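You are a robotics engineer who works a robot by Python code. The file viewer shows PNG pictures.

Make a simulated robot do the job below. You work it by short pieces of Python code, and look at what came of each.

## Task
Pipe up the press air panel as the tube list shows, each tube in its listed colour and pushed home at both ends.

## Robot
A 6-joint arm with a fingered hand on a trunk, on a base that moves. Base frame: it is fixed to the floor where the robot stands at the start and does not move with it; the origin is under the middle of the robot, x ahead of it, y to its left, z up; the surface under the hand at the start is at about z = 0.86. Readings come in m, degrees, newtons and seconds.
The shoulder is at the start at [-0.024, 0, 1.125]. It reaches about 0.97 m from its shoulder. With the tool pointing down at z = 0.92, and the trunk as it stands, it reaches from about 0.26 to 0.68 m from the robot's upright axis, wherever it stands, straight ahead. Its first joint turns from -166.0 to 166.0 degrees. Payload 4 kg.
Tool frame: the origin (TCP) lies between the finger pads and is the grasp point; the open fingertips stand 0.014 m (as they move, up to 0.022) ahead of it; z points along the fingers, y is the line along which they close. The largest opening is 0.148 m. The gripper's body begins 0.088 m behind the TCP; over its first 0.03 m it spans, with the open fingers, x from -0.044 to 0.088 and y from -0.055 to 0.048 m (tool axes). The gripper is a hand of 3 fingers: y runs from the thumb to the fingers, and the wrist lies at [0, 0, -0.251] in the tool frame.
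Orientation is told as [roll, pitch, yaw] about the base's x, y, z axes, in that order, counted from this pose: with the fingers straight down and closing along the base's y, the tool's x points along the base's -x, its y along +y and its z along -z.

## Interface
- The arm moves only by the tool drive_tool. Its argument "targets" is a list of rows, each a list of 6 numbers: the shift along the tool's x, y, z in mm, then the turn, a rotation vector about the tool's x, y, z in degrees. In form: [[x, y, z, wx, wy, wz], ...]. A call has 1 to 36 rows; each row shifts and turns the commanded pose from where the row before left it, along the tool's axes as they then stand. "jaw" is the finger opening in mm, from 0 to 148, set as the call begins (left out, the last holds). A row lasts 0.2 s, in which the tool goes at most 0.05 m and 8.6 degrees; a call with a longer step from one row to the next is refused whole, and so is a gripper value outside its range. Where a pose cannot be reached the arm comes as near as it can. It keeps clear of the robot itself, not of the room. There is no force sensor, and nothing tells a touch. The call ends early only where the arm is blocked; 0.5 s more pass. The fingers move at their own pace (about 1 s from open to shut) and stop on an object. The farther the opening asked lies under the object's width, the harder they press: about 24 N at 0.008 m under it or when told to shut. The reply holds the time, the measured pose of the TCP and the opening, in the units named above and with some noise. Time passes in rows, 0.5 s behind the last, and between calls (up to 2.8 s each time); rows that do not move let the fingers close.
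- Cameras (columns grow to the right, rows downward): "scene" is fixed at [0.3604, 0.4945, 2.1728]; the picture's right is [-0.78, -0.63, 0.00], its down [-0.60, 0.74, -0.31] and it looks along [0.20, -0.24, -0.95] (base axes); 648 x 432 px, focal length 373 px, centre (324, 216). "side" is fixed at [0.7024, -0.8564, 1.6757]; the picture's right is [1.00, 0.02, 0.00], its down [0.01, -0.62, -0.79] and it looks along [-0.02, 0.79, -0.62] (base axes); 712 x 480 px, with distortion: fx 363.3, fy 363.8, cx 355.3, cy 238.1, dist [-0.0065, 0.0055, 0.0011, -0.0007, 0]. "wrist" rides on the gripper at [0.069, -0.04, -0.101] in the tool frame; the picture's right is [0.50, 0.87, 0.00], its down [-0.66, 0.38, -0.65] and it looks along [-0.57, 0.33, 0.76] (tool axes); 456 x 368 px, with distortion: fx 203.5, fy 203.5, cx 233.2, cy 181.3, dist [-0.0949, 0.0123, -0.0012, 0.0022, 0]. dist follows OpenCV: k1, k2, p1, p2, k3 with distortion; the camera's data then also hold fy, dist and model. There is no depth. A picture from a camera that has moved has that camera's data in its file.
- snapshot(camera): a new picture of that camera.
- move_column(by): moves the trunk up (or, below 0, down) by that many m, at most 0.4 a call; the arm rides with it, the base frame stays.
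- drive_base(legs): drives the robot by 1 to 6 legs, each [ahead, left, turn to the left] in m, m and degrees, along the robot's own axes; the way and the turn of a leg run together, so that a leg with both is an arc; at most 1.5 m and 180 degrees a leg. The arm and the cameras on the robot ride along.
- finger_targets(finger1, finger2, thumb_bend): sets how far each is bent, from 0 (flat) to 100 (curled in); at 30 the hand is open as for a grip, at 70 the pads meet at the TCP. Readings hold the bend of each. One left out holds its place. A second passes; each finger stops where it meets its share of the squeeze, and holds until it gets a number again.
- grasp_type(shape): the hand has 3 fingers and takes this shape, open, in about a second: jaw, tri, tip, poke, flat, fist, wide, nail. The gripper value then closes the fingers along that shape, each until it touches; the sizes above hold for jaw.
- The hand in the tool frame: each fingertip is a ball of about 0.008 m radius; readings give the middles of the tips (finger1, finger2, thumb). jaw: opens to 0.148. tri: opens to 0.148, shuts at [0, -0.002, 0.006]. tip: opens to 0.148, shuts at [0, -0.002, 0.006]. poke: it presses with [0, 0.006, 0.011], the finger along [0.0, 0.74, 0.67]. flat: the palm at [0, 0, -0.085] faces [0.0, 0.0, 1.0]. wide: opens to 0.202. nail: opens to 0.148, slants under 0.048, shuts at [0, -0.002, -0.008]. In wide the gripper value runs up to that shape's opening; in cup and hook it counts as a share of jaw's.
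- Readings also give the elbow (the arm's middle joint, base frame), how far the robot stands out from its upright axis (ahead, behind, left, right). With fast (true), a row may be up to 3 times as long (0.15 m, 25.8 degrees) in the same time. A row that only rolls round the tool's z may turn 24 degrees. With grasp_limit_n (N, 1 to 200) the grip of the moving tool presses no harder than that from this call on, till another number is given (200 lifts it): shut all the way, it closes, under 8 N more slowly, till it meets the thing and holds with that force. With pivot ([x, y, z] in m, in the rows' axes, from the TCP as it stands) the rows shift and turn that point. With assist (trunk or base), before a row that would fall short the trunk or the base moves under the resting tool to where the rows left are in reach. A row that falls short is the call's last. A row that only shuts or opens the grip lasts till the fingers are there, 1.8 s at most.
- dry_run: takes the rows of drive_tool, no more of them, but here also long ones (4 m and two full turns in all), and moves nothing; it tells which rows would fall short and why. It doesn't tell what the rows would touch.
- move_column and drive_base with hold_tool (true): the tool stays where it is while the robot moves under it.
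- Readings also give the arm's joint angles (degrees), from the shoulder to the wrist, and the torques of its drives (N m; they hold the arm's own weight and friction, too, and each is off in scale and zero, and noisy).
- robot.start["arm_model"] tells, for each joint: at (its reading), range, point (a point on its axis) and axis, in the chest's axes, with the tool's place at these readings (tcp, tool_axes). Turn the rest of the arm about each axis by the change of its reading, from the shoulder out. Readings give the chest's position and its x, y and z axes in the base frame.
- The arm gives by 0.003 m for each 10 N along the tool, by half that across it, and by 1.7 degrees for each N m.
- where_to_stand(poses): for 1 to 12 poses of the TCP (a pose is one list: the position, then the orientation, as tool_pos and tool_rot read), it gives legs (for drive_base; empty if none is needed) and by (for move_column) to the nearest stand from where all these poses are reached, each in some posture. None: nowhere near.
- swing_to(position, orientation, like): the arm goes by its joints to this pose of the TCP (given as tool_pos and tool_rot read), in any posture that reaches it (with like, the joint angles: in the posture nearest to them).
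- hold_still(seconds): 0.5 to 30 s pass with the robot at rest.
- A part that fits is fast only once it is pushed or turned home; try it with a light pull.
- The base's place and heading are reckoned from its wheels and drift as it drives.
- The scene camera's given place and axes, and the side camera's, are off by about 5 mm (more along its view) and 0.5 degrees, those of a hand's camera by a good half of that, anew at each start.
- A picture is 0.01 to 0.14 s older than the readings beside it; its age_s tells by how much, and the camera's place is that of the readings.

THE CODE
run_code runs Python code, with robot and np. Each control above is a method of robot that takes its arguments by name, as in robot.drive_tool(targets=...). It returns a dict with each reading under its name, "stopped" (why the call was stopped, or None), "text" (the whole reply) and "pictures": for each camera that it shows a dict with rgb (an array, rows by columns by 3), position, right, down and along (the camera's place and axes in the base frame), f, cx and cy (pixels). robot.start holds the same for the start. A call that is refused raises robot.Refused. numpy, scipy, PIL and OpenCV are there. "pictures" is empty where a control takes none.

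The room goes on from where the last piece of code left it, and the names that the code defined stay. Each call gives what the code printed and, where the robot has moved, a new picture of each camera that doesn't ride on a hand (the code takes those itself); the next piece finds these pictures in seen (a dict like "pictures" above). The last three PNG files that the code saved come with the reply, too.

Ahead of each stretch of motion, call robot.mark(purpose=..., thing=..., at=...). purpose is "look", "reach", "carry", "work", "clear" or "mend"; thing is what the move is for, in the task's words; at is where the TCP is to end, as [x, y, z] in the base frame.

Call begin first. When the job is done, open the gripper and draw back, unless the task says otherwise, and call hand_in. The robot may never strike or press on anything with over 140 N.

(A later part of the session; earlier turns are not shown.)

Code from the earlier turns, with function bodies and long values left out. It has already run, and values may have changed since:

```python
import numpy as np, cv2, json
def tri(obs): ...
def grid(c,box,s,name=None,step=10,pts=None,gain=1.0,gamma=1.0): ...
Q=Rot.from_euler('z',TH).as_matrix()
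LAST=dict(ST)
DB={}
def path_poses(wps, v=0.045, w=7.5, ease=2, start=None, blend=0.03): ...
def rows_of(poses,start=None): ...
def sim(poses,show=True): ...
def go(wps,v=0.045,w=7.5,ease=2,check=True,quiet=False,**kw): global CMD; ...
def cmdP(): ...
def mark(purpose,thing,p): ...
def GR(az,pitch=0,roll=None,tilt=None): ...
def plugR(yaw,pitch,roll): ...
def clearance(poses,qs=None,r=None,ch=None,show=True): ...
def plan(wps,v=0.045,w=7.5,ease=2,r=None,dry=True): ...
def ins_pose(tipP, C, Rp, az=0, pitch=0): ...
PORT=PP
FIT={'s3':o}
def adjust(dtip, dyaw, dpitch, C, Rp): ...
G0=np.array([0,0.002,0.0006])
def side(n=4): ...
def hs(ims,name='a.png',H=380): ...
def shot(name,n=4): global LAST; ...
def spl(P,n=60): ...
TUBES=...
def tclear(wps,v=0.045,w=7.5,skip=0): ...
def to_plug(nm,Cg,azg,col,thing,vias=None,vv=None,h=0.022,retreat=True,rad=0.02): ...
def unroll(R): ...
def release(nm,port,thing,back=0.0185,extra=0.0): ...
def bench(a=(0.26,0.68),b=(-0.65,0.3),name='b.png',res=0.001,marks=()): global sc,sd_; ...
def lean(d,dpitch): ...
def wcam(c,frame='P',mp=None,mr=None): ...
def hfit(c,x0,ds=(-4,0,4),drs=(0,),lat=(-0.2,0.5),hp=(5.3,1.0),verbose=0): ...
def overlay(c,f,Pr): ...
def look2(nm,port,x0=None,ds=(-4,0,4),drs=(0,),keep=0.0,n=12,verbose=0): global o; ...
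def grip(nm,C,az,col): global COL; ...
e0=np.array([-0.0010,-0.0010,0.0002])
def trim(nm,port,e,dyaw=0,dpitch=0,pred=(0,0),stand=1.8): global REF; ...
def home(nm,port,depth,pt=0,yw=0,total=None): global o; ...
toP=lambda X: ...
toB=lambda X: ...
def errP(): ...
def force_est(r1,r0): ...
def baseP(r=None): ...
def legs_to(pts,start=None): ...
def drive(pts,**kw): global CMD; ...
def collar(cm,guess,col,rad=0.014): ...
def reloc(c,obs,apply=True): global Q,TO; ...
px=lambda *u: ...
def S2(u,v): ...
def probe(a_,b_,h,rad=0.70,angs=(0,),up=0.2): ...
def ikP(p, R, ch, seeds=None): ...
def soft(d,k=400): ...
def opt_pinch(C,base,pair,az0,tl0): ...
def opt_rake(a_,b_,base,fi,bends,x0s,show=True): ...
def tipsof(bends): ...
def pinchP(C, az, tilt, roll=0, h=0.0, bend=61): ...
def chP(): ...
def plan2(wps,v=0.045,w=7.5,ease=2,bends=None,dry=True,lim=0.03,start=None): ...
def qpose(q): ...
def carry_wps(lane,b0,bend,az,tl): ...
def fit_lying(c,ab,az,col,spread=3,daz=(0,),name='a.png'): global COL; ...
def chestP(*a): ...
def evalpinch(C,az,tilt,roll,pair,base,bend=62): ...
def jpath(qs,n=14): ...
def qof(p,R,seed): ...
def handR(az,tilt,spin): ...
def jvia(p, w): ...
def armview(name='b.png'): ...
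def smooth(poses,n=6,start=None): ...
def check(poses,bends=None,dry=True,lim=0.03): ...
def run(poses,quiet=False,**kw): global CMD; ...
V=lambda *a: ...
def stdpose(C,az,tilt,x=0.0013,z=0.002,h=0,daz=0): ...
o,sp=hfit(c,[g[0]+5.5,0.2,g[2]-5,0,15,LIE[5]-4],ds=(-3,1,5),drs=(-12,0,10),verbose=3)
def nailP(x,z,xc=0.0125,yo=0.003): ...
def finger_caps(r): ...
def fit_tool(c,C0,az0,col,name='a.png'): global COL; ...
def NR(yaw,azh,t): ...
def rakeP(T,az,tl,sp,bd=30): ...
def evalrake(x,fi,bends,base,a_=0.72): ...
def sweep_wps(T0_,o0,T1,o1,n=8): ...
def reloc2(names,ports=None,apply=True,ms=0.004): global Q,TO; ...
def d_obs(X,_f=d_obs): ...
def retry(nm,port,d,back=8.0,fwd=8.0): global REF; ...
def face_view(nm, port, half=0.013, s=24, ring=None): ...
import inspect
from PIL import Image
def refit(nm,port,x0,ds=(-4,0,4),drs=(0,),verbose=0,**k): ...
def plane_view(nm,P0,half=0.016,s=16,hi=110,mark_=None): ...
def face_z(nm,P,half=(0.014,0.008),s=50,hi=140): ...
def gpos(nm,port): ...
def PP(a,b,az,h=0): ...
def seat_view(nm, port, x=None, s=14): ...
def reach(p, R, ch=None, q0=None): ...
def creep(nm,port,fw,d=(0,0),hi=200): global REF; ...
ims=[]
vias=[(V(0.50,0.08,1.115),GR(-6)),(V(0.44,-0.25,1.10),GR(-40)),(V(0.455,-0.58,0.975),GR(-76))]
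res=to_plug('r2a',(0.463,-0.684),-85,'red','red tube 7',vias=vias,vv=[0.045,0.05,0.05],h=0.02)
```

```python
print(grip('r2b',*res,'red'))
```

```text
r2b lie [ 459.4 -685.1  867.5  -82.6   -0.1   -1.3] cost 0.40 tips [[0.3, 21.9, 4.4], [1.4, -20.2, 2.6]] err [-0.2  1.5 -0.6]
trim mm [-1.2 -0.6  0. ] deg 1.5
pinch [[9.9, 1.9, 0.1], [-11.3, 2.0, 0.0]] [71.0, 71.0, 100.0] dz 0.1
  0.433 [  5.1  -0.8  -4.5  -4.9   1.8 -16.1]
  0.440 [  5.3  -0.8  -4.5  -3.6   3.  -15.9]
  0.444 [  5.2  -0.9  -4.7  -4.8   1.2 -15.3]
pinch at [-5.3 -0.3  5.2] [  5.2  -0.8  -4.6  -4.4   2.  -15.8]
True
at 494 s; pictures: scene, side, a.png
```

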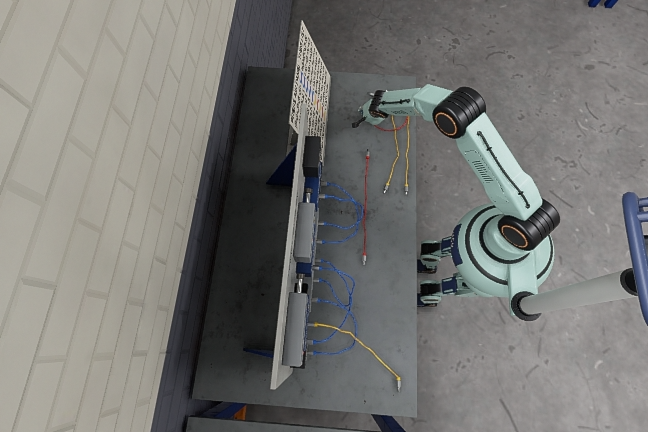

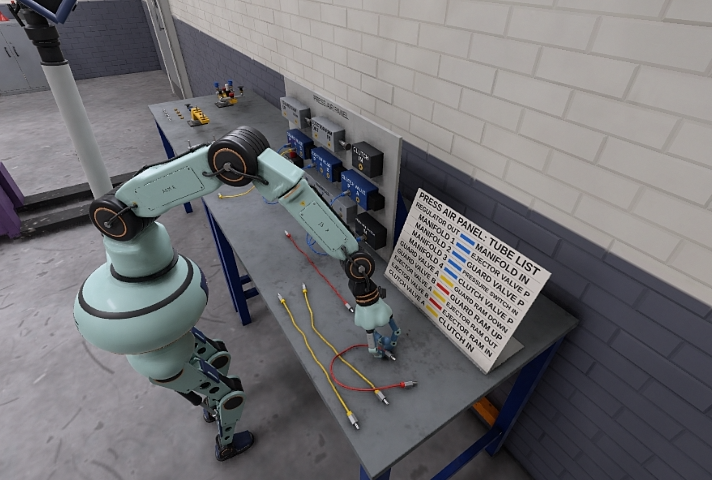

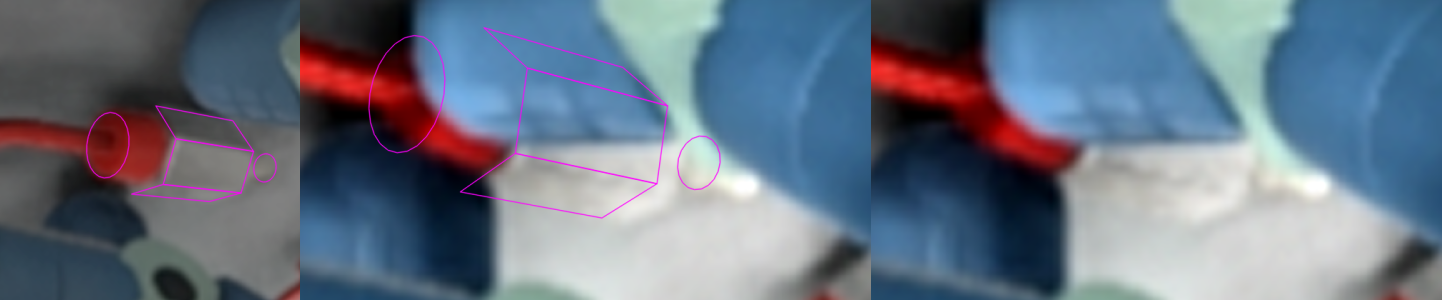

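```python
p,R=cmdP()
wps=[(p+[0,0,0.018],R),(V(0.468,-0.68,1.03),GR(-80)),(V(0.468,-0.675,1.21),GR(-72)),(V(0.445,-0.57,1.31),GR(-58)),(V(0.425,-0.2,1.315),GR(-28)),(V(0.415,0.205,1.30),GR(0))];v=[0.014,0.045,0.049,0.049,0.0495,0.0495]
poses=smooth(path_poses(wps,v,7.5,1),5);print(len(poses));qs,es=check(poses)
```

```text
32
n 32 maxerr 0.0 qmin [-56. -17.   0.  74. -32.  23.  15.] qmax [ 46.  54.   0. 109.  -4.  70.  65.] dq [9. 6. 0. 5. 3. 5. 6.]
{'fing-table': (1, 0)} q end [-56.   9.   0.  85. -25.  70.  60.]
would fall short: row 31, 32 (row 31: the arm would meet the robot's body; short by 0.006 m and 0.0 degrees; the last pose is in reach with the trunk moved by -0.05 m; with assist the robot looks for a place from which the rows are in reach)
at 494 s; pictures: scene, side
```

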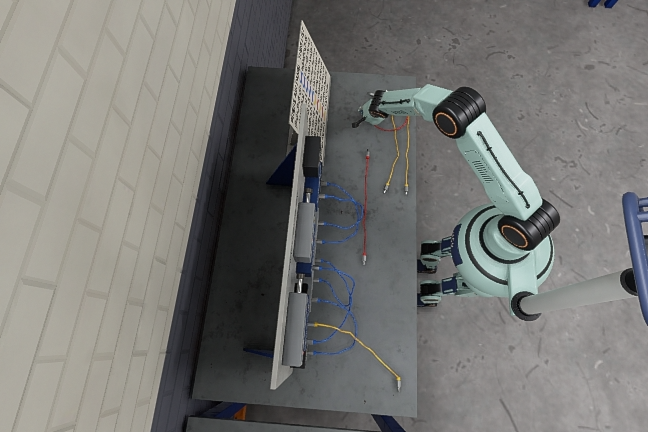

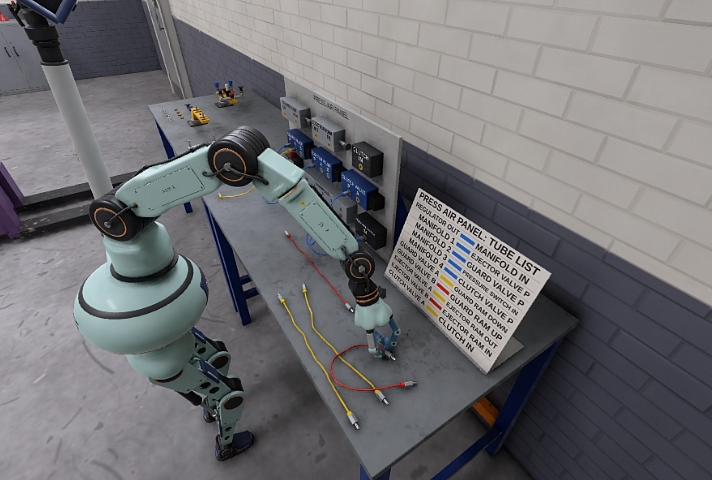

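```python
for end in [(V(0.425,0.19,1.29),GR(-12)),(V(0.43,0.20,1.285),GR(0)),(V(0.41,0.17,1.29),GR(-35))]:
    wps=[(p+[0,0,0.018],R),(V(0.468,-0.68,1.03),GR(-80)),(V(0.468,-0.675,1.21),GR(-72)),(V(0.445,-0.57,1.31),GR(-58)),(V(0.43,-0.2,1.31),GR(-34)),end]
    poses=smooth(path_poses(wps,v,7.5,1),5);print(len(poses));qs,es=check(poses)
```

```text
32
n 32 maxerr 0.0 qmin [-55. -15.   0.  74. -32.  23.  17.] qmax [ 46.  54.   0. 108.  -5.  74.  71.] dq [9. 5. 0. 5. 3. 5. 6.]
{'fing-table': (1, 0)} q end [-55.  11.   0.  84. -27.  74.  71.]
every row is in reach
32
n 32 maxerr 0.0 qmin [-54. -15.   0.  74. -32.  23.  17.] qmax [ 46.  54.   0. 108.  -5.  68.  65.] dq [9. 6. 0. 5. 3. 5. 6.]
{'fing-table': (1, 0)} q end [-54.   9.   0.  86. -25.  68.  59.]
every row is in reach
32
n 32 maxerr 0.0 qmin [-56. -15.   0.  74. -32.  23.  17.] qmax [ 46.  54.   0. 108.  -4.  85.  93.] dq [9. 5. 0. 5. 3. 5. 9.]
{'fing-table': (1, 0)} q end [-56.  13.   0.  80. -29.  85.  93.]
every row is in reach
at 494 s; pictures: scene, side
```

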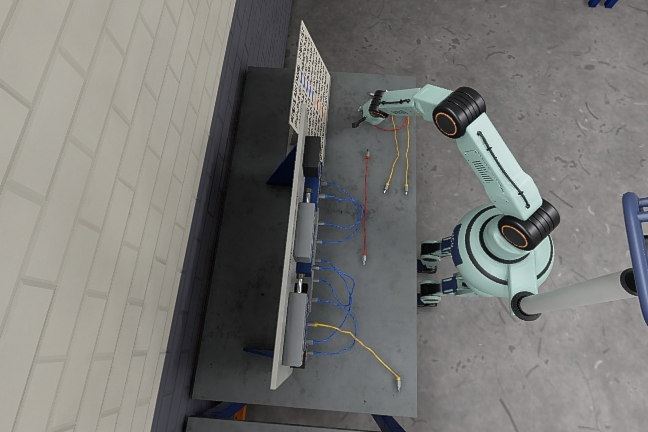

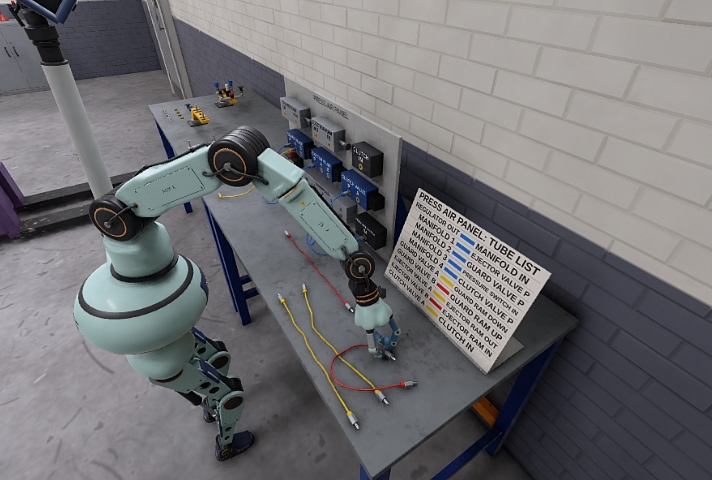

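```python
mark('carry','red tube 7 to GUARD VALVE B',PORT['GV_B']+[-0.047,0,0.003])
go([(p+[0,0,0.018],R),(V(0.468,-0.68,1.03),GR(-80)),(V(0.468,-0.68,1.19),GR(-74))],v=[0.014,0.045,0.045])
def held(nm,x0=None,ds=(-4,0,4),drs=(-10,0,10)):
    global o
    c=shot(nm,6);o,sp=hfit(c,o[1]+[0.8,0,0,0,3,0] if x0 is None else x0,ds=ds,drs=drs,verbose=3);FIT[nm]=o
    print('pinch at',np.round((np.mean(LAST['fingertips'][:2],0)-o[3])@unroll(o[4])*1e3,1),np.round(o[1],1),np.round(np.array(c['r']['fingertips'][:2])*1e3,1).tolist())
    hs([overlay(c,o,np.array([0,0,5.])),c['rgb']],H=330)
held('r2c')
```

```text
t 496.1 stop None P [ 0.4676 -0.6814  1.1895] err [-0.4 -1.4 -0.5] q [46.7, 31.3, 0.0, 68.1, -9.7, 55.6, 31.5]
  0.647 [  7.8  -1.4  -4.9  -9.5   0.8 -14.6]
  0.656 [  7.3  -1.4  -4.7 -10.7  -0.5 -16.5]
  0.680 [  7.4  -0.7  -4.3  -4.8   6.2 -14. ]
pinch at [-7.8 -0.7  5.3] [  7.6  -1.4  -4.8 -10.1   0.2 -15.6] [[9.9, 1.9, 0.1], [-11.3, 2.0, 0.0]]
at 497 s; pictures: scene, side, a.png
```

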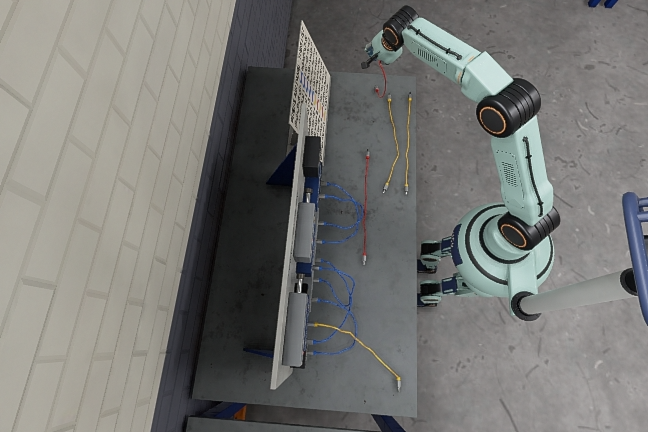

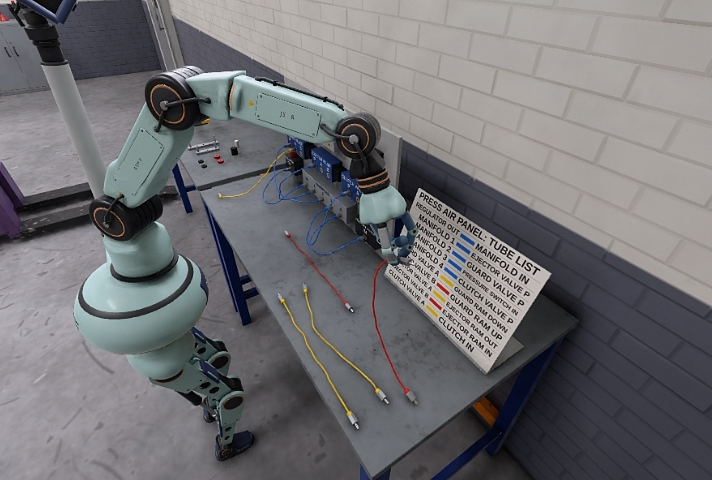

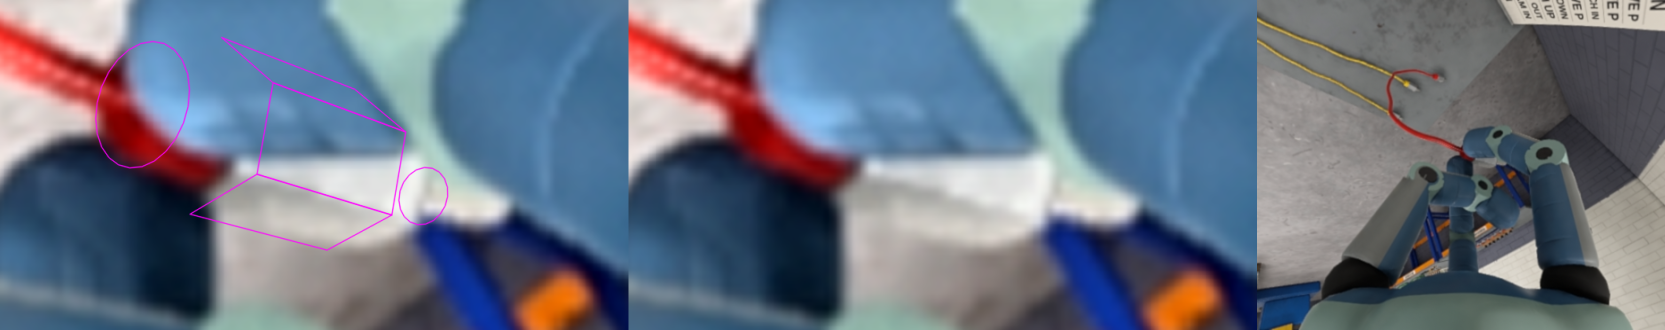

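```python
wps=[(V(0.455,-0.715,1.255),GR(-68)),(V(0.45,-0.67,1.305),GR(-62)),(V(0.44,-0.55,1.315),GR(-54)),(V(0.432,-0.2,1.312),GR(-30)),(V(0.43,0.20,1.29),GR(0))];v=[0.025,0.025,0.045,0.0495,0.0495]
poses=smooth(path_poses(wps,v,7.5,1),6);print(len(poses));qs,es=check(poses)
ok=es.max()<1e-3 and 'every row' in robot.dry_run(targets=rows_of(poses))['text']
if ok:
    run(poses);S1=[robot.snapshot('side') for _ in range(1)];held('r2d')
```

```text
30
n 30 maxerr 0.0 qmin [-54. -16.   0.  59. -25.  56.  11.] qmax [ 50.  32.   0. 108.  -2.  69.  59.] dq [9. 5. 0. 7. 3. 2. 6.]
{} q end [-54.   9.   0.  85. -25.  69.  59.]
every row is in reach
t 503.5 stop None P [0.4285 0.1997 1.2901] err [-1.5 -0.3  0.1] q [-53.9, 9.4, 0.0, 85.4, -24.9, 68.7, 59.0]
Traceback (most recent call last):
  File "code313", line 5, in <module>
    run(poses);S1=[robot.snapshot('side') for _ in range(1)];held('r2d')
                   ~~~~~~~~~~~~~~^^^^^^^^
TypeError: Robot.__getattr__.<locals>.call() takes 0 positional arguments but 1 was given
at 504 s; pictures: scene, side
```

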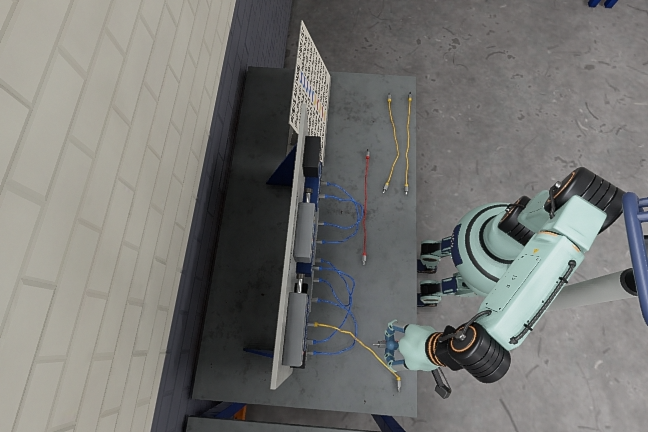

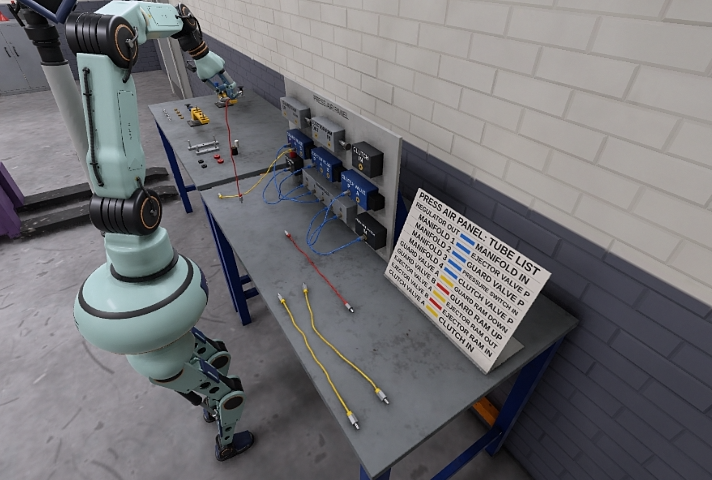

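```python
held('r2d');cw=wcam(DB['r2d']);sd_=side(2)
Image.fromarray(np.hstack([grid(sd_,(200,80,300,220),5,None,0)])).save('b.png')
Image.fromarray(cv2.resize(DB['r2d']['rgb'],None,fx=2.5,fy=2.5,interpolation=cv2.INTER_CUBIC)).save('c.png');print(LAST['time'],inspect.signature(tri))
```

```text
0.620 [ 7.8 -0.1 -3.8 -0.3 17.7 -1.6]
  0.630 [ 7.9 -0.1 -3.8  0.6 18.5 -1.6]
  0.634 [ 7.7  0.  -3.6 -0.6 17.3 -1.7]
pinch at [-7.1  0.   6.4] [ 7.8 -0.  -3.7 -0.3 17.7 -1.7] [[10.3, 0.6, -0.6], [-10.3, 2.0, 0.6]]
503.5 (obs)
at 506 s; pictures: a.png, b.png, c.png
```

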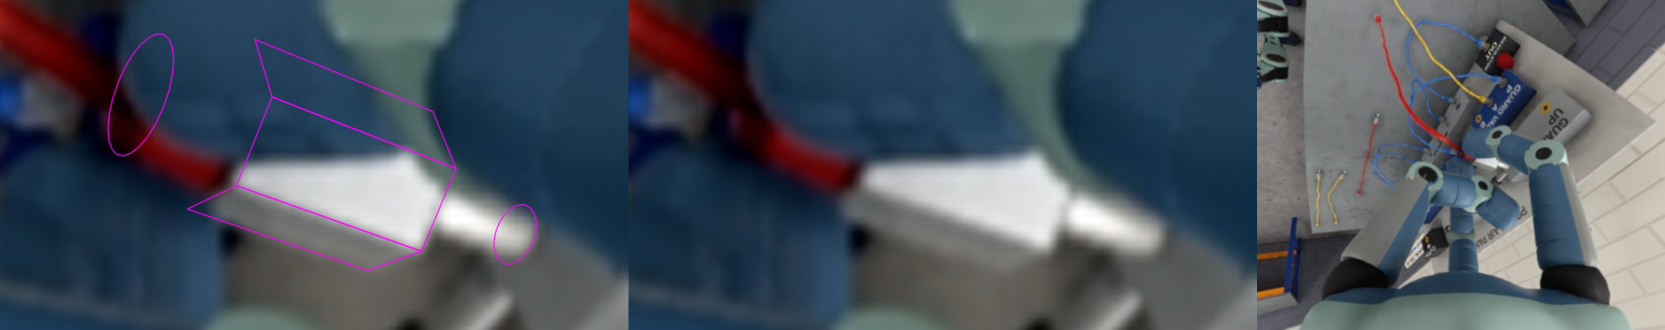

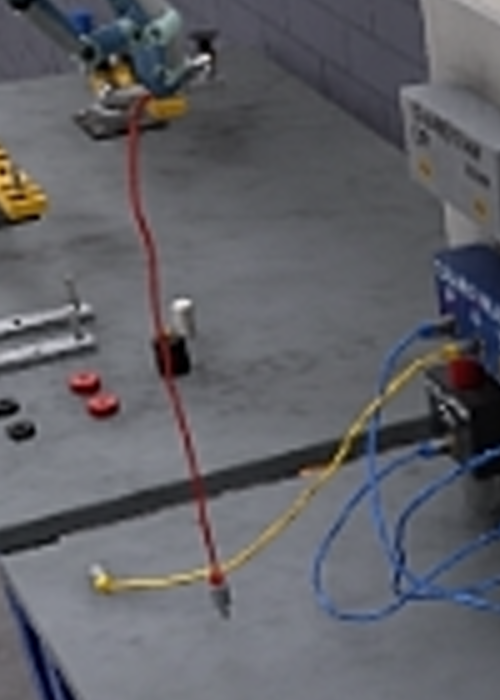

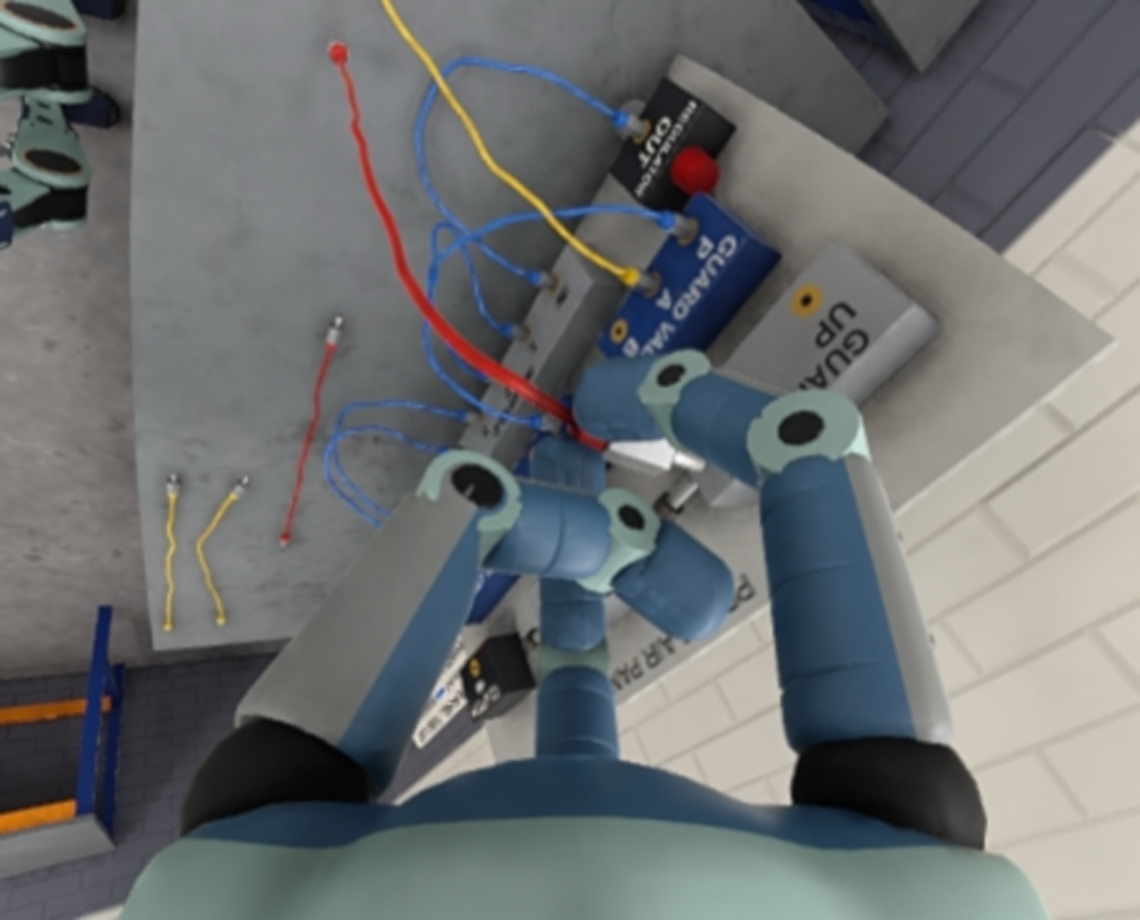

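```python
X=tri([(cw,(135.2,20)),(sd_,(243.2,195.6))]);print(X)
p,R=cmdP()
x=np.array(o[1]);x[4]=15;B=GR(0).T;Cn,Rn=G0+B@x[:3]*1e-3,B@plugR(*x[3:6])
pi_,Ri=ins_pose(PORT['GV_B']-[0.013,0,0],Cn,Rn,pitch=4)
wps=[(V(0.425,0.195,1.268),GR(0)),(V(0.42,0.13,1.215),GR(0)),(V(0.44,0.06,1.14),GR(0,-3)),(V(0.50,0.075,1.085),GR(0,-8)),(pi_-e0-[0.024,0.004,0],Ri),(pi_-e0,Ri)];v=[0.015,0.03,0.035,0.035,0.03,0.012]
tclear(wps,v);print(plan(wps,v),e0,pi_)
```

```text
(array([0.3979, 0.1856, 0.909 ]), [array([0.3, 0.2]), array([-0.1,  0. ])])
tubes {'y6': (27, 15, 'finger')} of 16
n 16 maxerr 0.0 qmin [-54.   2.   0.  86. -26.  39.  36.] qmax [-30.  30.   0. 117. -12.  68.  61.] dq [4. 6. 0. 6. 3. 4. 4.]
clear mm: {}
True [-0.001  -0.001   0.0002] [0.5763 0.111  1.0653]
at 506 s; pictures: scene, side
```

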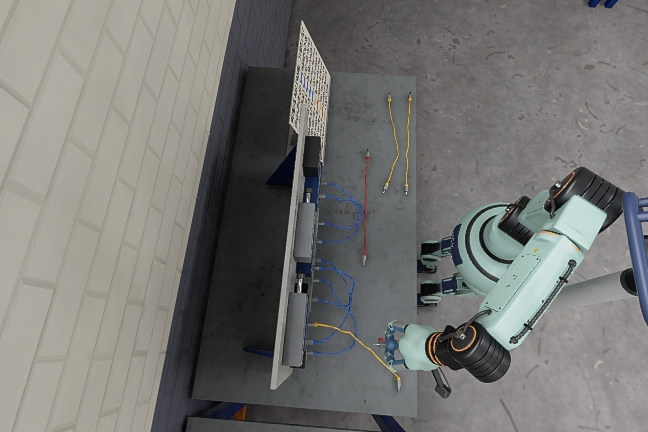

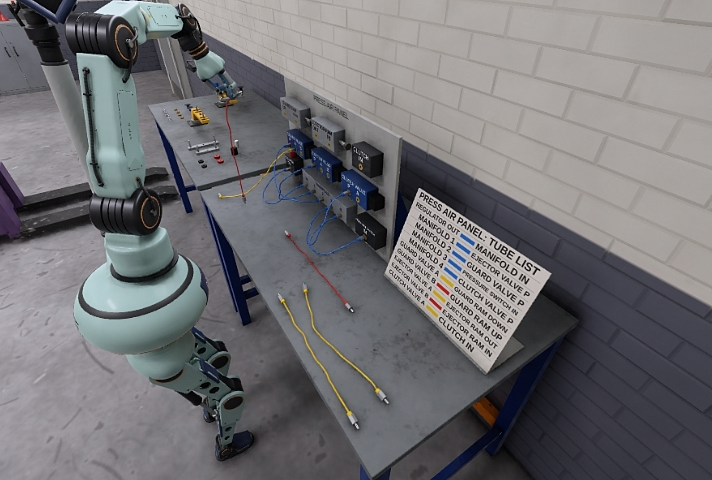

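```python
wps=[(V(0.42,0.197,1.274),GR(0)),(V(0.40,0.135,1.228),GR(0)),(V(0.42,0.06,1.15),GR(0,-3)),(V(0.495,0.07,1.088),GR(0,-8)),(pi_-e0-[0.024,0.004,0],Ri),(pi_-e0,Ri)];v=[0.012,0.028,0.035,0.035,0.03,0.012]
tclear(wps,v)
if plan(wps,v):
    go(wps,v);e,yw,pt,i2=look2('gba','GV_B',x0=x,ds=(-4,0,4),drs=(-10,0,10),verbose=4);REF=LAST;hs([i2],H=380)
```

```text
tubes {'y6': (27, 16, 'finger')} of 17
n 17 maxerr 0.0 qmin [-54.  -1.   0.  86. -27.  39.  36.] qmax [-30.  30.   0. 118. -12.  68.  62.] dq [4. 6. 0. 6. 2. 5. 4.]
clear mm: {}
t 509.2 stop None P [0.5782 0.1124 1.0658] err [0.9 0.4 0.7] q [-30.0, 30.2, 0.0, 87.1, -11.7, 47.1, 35.8]
  0.401 [ 8.1  0.2 -2.8 -0.  21.9 -0.2]
  0.410 [ 8.1  0.2 -2.8  0.3 22.  -0.2]
  0.410 [ 8.2  0.1 -2.9  0.4 21.9 -0.3]
  0.411 [ 7.9  0.4 -2.6  0.2 21.9 -0. ]
gba 0.40 [ 8.1  0.1 -2.8  0.1 21.7 -0.4] sp 2.0 pinch [-7.3 -0.1  6.2] ring [0.2 0.1] 64/75 | tip-ring [-10.5   1.    5.7] u 4.7 v 3.3 yaw 0.2 pitch 10.6 | tips [[10.3, 0.6, -0.6], [-10.3, 2.0, 0.6]] err [ 0.3 -0.1  1.3]
at 509 s; pictures: scene, side, a.png
```

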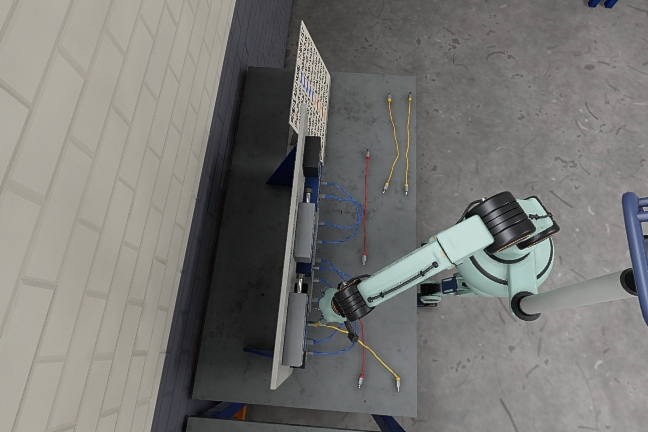

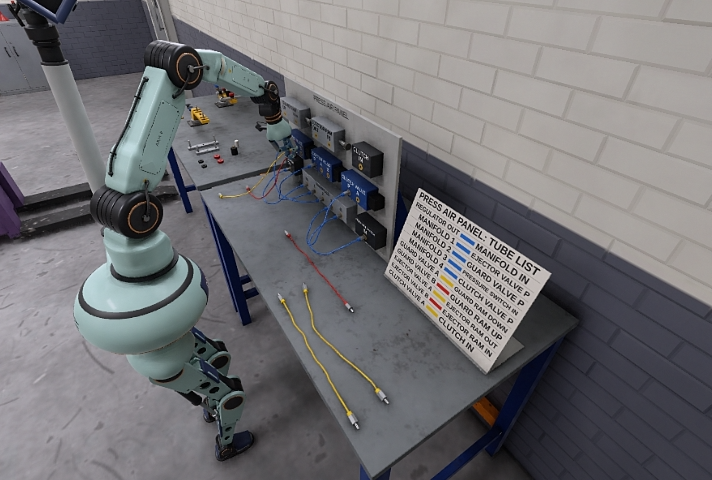

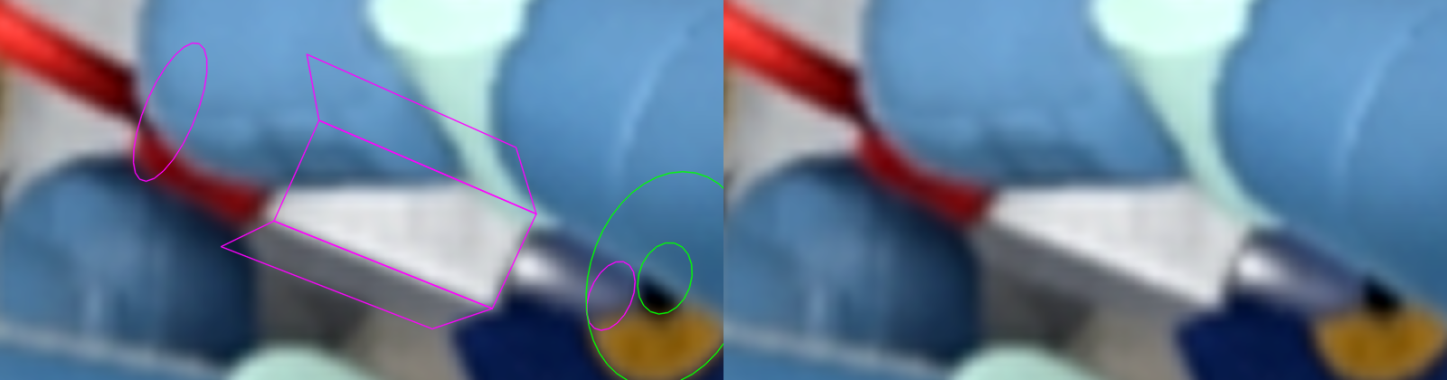

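```python
for dp,dep in((-4,4),(-6,4),(-8,4),(-4,14),(0,14),(3,14)):
    p1,R1=adjust(V(-e[0]+dep,-e[1],-e[2])*1e-3,0,dp,o[3],o[4]);print(dp,dep,end=' ');pp=[(toB(p1),Q@R1)];qs,es=sim(pp,False);clearance(pp,qs)
```

```text
-4 4 clear mm: {'finger-mid': (13, 0), 'finger-top': (30, 0), 'hand-top': (9, 0)}
-6 4 clear mm: {'finger-mid': (11, 0), 'finger-top': (26, 0), 'hand-top': (5, 0)}
-8 4 clear mm: {'finger-mid': (10, 0), 'finger-top': (23, 0), 'hand-top': (1, 0)}
-4 14 clear mm: {'finger-mid': (3, 0), 'finger-top': (20, 0), 'hand-top': (-1, 0)}
0 14 clear mm: {'finger-mid': (6, 0), 'finger-top': (27, 0), 'hand-top': (7, 0)}
3 14 clear mm: {'finger-mid': (8, 0), 'hand-top': (12, 0)}
at 509 s; pictures: none, as the robot has not moved
```

```python
mark('work','red tube 7 into GUARD VALVE B',cmdP()[0]+[0.025,0,0])
e,yw,pt,i1=trim('gbb','GV_B',e,0,-4,pred=(0.3,-0.3),stand=3.0)
Pr=gpos('gbb','GV_B');J,I=face_z('gbb',Pr,hi=200);hs([i1,J],H=300)
```

```text
gbb 0.42 [ 7.7  0.4 -2.6  0.9 24.   0.3] sp 0.5 pinch [-6.9 -0.3  6.1] ring [ 0.3 -0.7] 81/47 | tip-ring [-2.1 -1.1  0.1] u -0.7 v 0.9 yaw 0.8 pitch 8.5 | tips [[10.3, 0.6, -0.6], [-10.3, 2.0, 0.6]] err [ 0.  -1.1 -0.5]
  G-ring [-43.5  -2.    0.2] u -1.3 v 1.5 TCP [ 586.31  109.29 1061.63]
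at 511 s; pictures: scene, side, a.png
```

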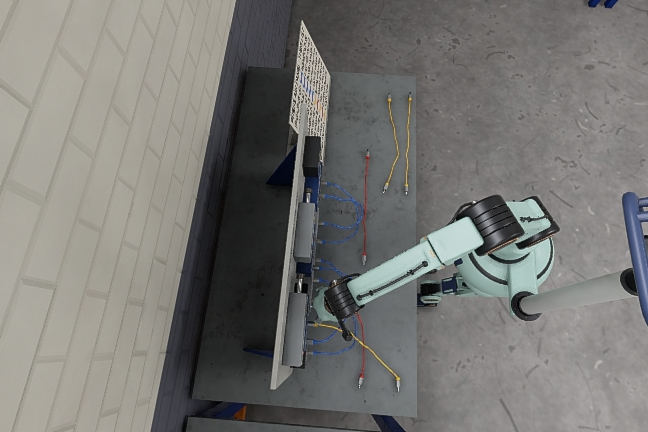

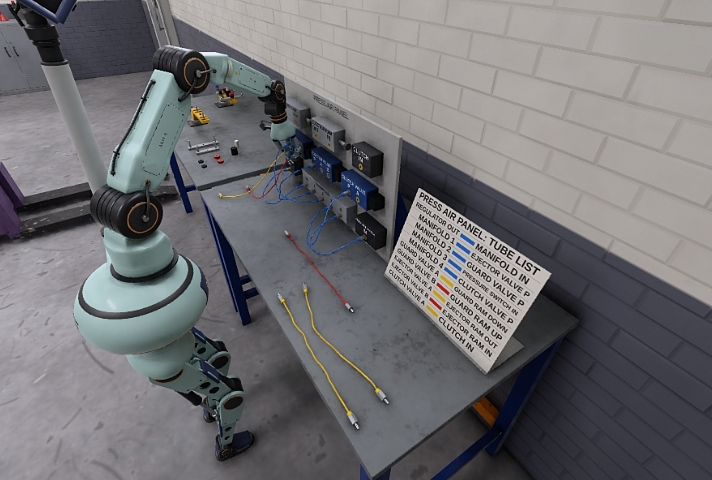

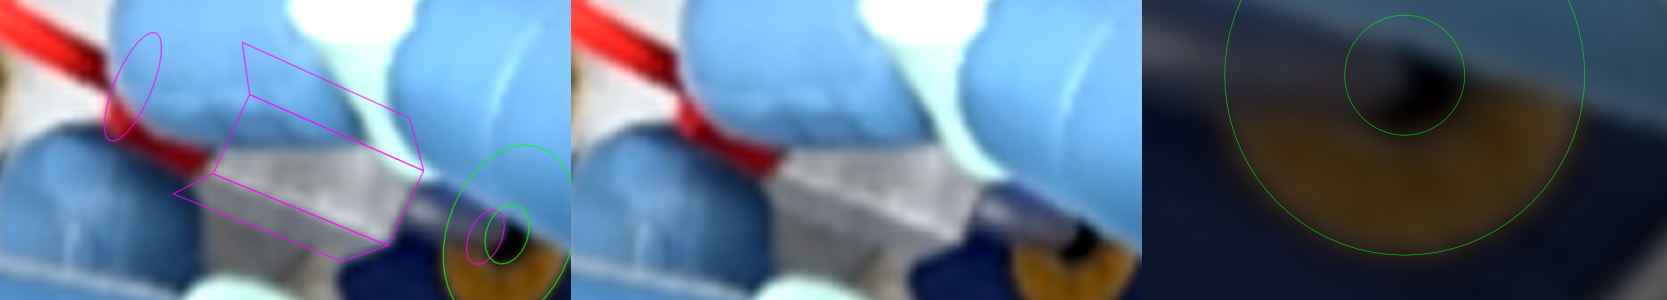

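```python
e=creep('gbc','GV_B',2.2,(0.2,-0.2))
```

```text
F [-0.4  0.  -0. ]
gbc 0.46 [ 7.7  0.4 -2.6  1.5 24.2  0.9] sp 2.5 pinch [-6.7 -0.2  6.1] ring [ 1. -0.] 91/45 | tip-ring [ 0.4 -0.6 -0.1] u -0.5 v 0.4 yaw 1.5 pitch 9.2 | tips [[10.3, 0.6, -0.6], [-10.3, 2.0, 0.6]] err [ 0.5 -0.5 -0.4]
  G-ring [-40.8  -1.9  -0.5] u -1.7 v 1.0 TCP [ 588.98  110.14 1061.6 ]
at 511 s; pictures: scene, side, a.png
```

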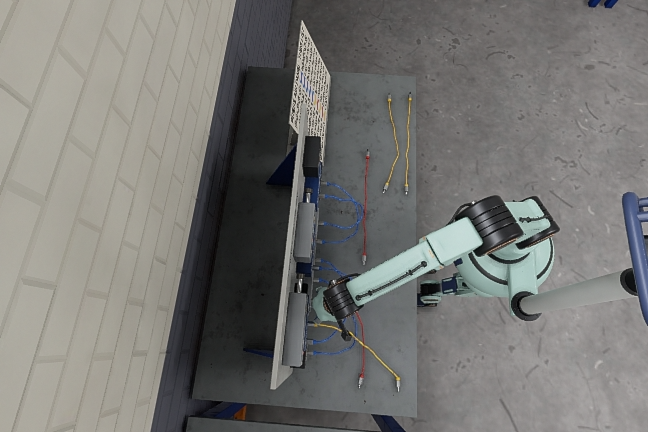

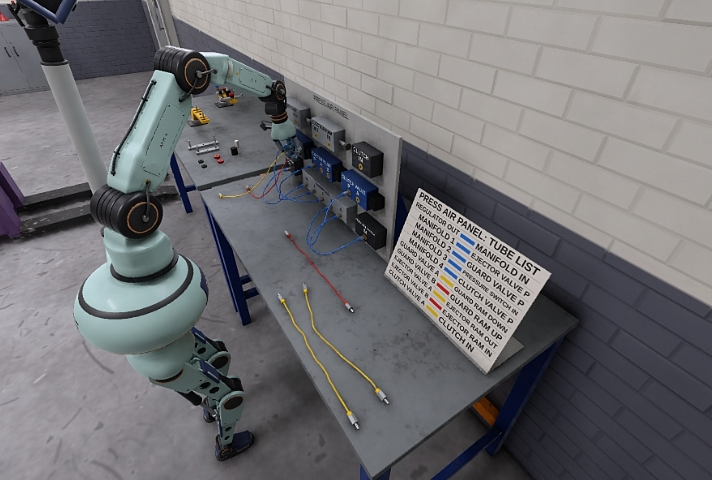

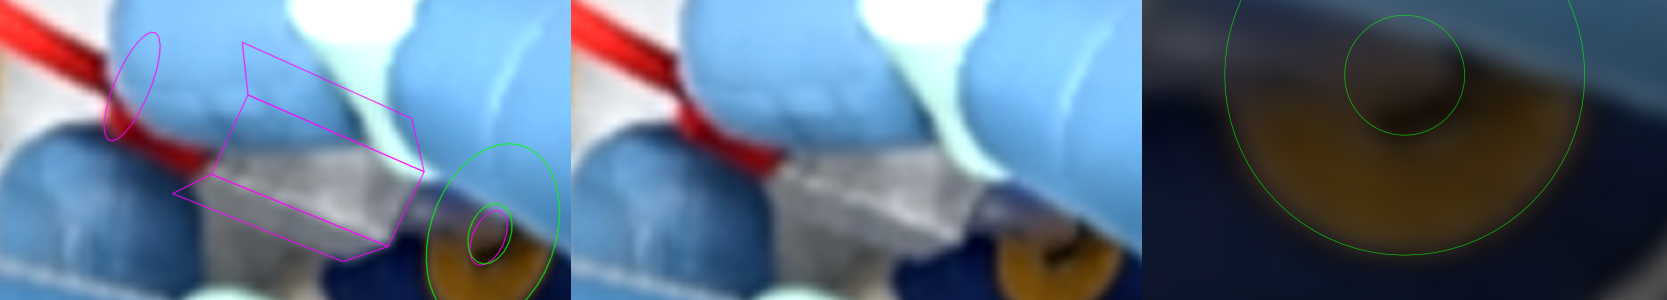

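```python
p,R=cmdP();go([(p+V(5.0,0,0.8)*1e-3,R)],v=0.004,ease=1,quiet=True);print('F',np.round(force_est(LAST,REF),1))
e,yw,pt,i1=look2('gbd','GV_B',ds=(-3,0,3));hs([i1],H=380)
```

```text
F [2.3 0.3 0.8]
gbd 0.44 [ 7.   0.  -3.1 -1.4 21.2  1.2] sp 2.6 pinch [-7.2 -0.2  5.4] ring [0.7 0.4] 103/37 | tip-ring [ 3.2 -1.7 -0.8] u -1.7 v 0.6 yaw -1.0 pitch 6.5 | tips [[10.2, -0.5, 0.3], [-10.2, 0.9, 0.7]] err [-1.   0.   0.4]
at 512 s; pictures: scene, side, a.png
```

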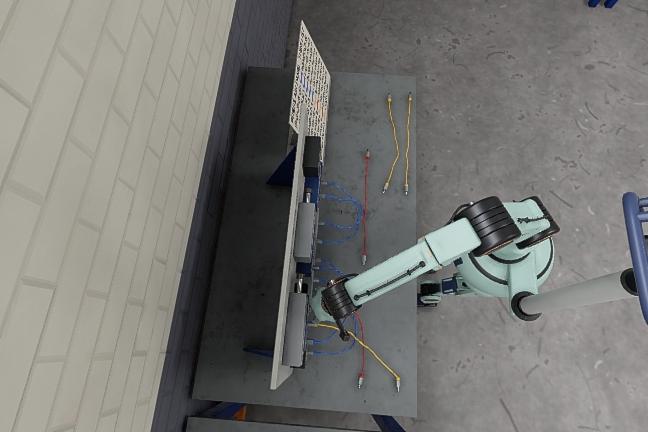

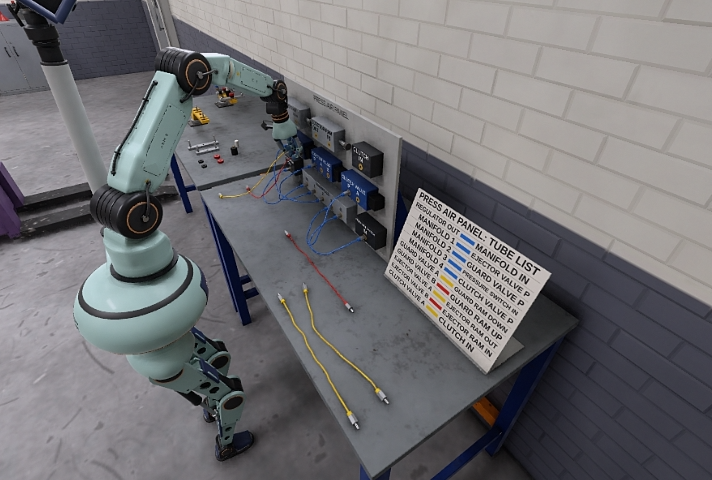

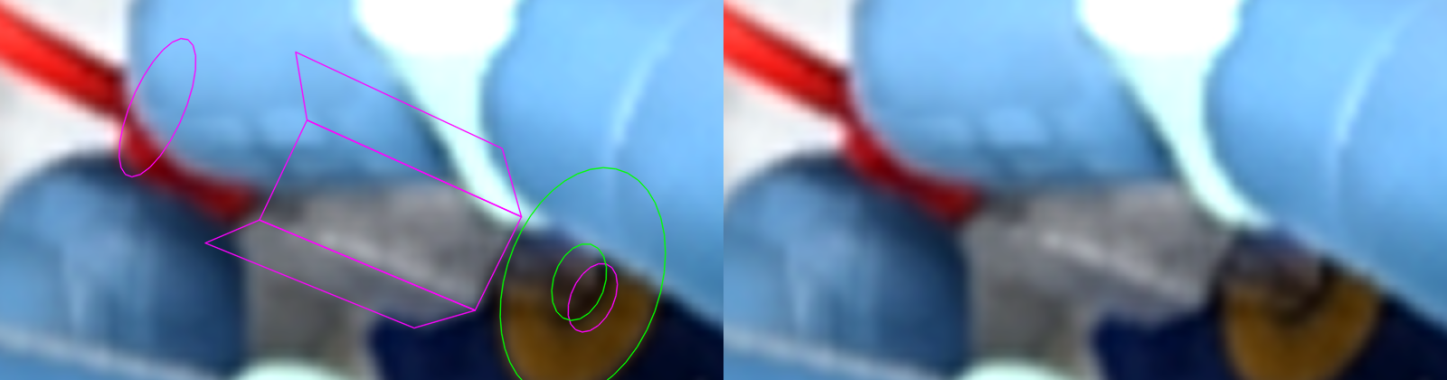

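```python
go([lean([0.0015,0.0002,0.0025],4),lean([0.003,0.0004,0.0042],9)],v=0.002,w=2.5,ease=1,quiet=True);print('F',np.round(force_est(LAST,REF),1))
o=list(o);o[1]=o[1]+[0,0,0,1,-14,0]
e,yw,pt,i1=look2('gbe','GV_B',ds=(-4,0,4),verbose=3);gpos('gbe','GV_B');hs([i1],H=380)
```

```text
F [ 3.3  0.7 -0.2]
  0.481 [ 5.8 -0.4 -4.6 -1.   7.5  5.4]
  0.503 [ 5.5 -0.2 -4.4  0.   8.6  2.1]
  0.506 [ 5.5 -0.1 -4.3 -0.3  8.7  4.5]
gbe 0.48 [ 5.8 -0.4 -4.6 -1.   7.5  5.4] sp 1.1 pinch [-6.9 -0.5  5.7] ring [0.4 0.9] 77/40 | tip-ring [ 5.1 -1.3 -1.1] u -1.7 v 0.2 yaw -0.8 pitch 1.4 | tips [[9.4, 0.4, -0.9], [-10.9, 0.5, 0.3]] err [-0.9 -0.1  0. ]
  G-ring [-35.9  -1.3   3.6] u 1.6 v 3.5 TCP [ 594.78  110.91 1066.45]
at 513 s; pictures: scene, side, a.png
```

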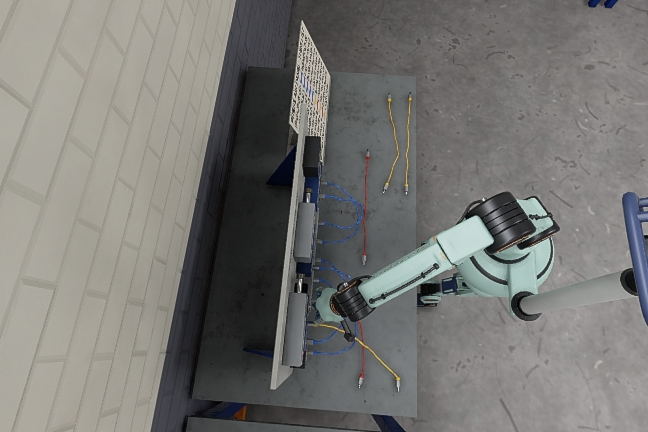

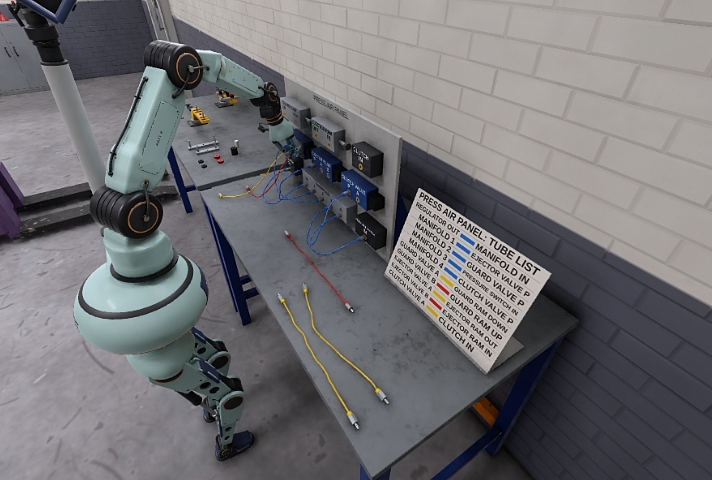

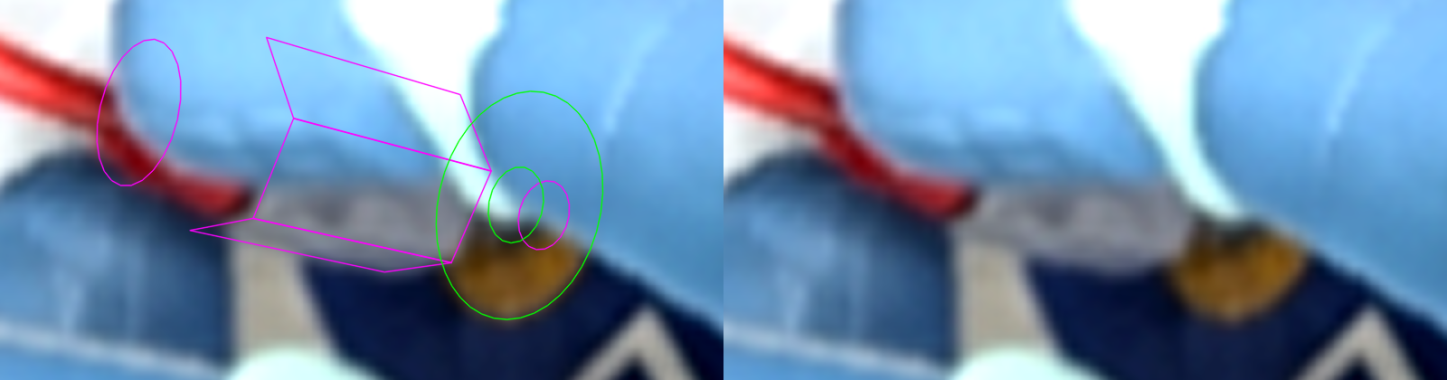

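```python
d=home('gbf','GV_B',e[0],pt=2,yw=1,total=(26.7-e[0])*1e-3);print(d)
F=force_est(LAST,REF)
if d>12.8 and F[0]>11:
    print(release('gbg','GV_B','red tube 7 at GUARD VALVE B',back=0.0185));bench(a=(0.26,0.68),b=(-0.2,0.42),res=0.0007)
```

```text
F [15.   0.2  1.1] lean 1.0
gbf fit 0.53 [-2.2  0.2 -5.7 -1.3  3.7  3.2] pinch [-6.3 -0.8  6.5] ring [-0.3  0.4] | tip-port [14.2 -0.7 -0.1] yaw -1.2 pitch -1.5 tips [[9.6, -6.1, -2.9], [-10.4, -5.7, -4.1]] err [-5.3 -0.6  1.2]
14.186620265821514
F [-4.8  0.1 -0.3]
gbg fit 0.45 [ 7.9  0.3 -4.3 -0.3  5.1  5.2] pinch [-7.8 -0.7  5.3] ring [0.2 0.4] | tip-port [14.  -0.1  0.3] yaw -0.1 pitch 0.3 tips [[9.2, 1.0, 0.3], [-9.9, 2.6, 0.0]] err [ 2.8 -0.8 -0.4]
GV_B seat: cost 0.40 gap 0.4 mm ring [-0.1  0. ] roll,yaw,pitch [3.9 0.6 0.6]
True
at 517 s; pictures: scene, side, a.png, b.png
```

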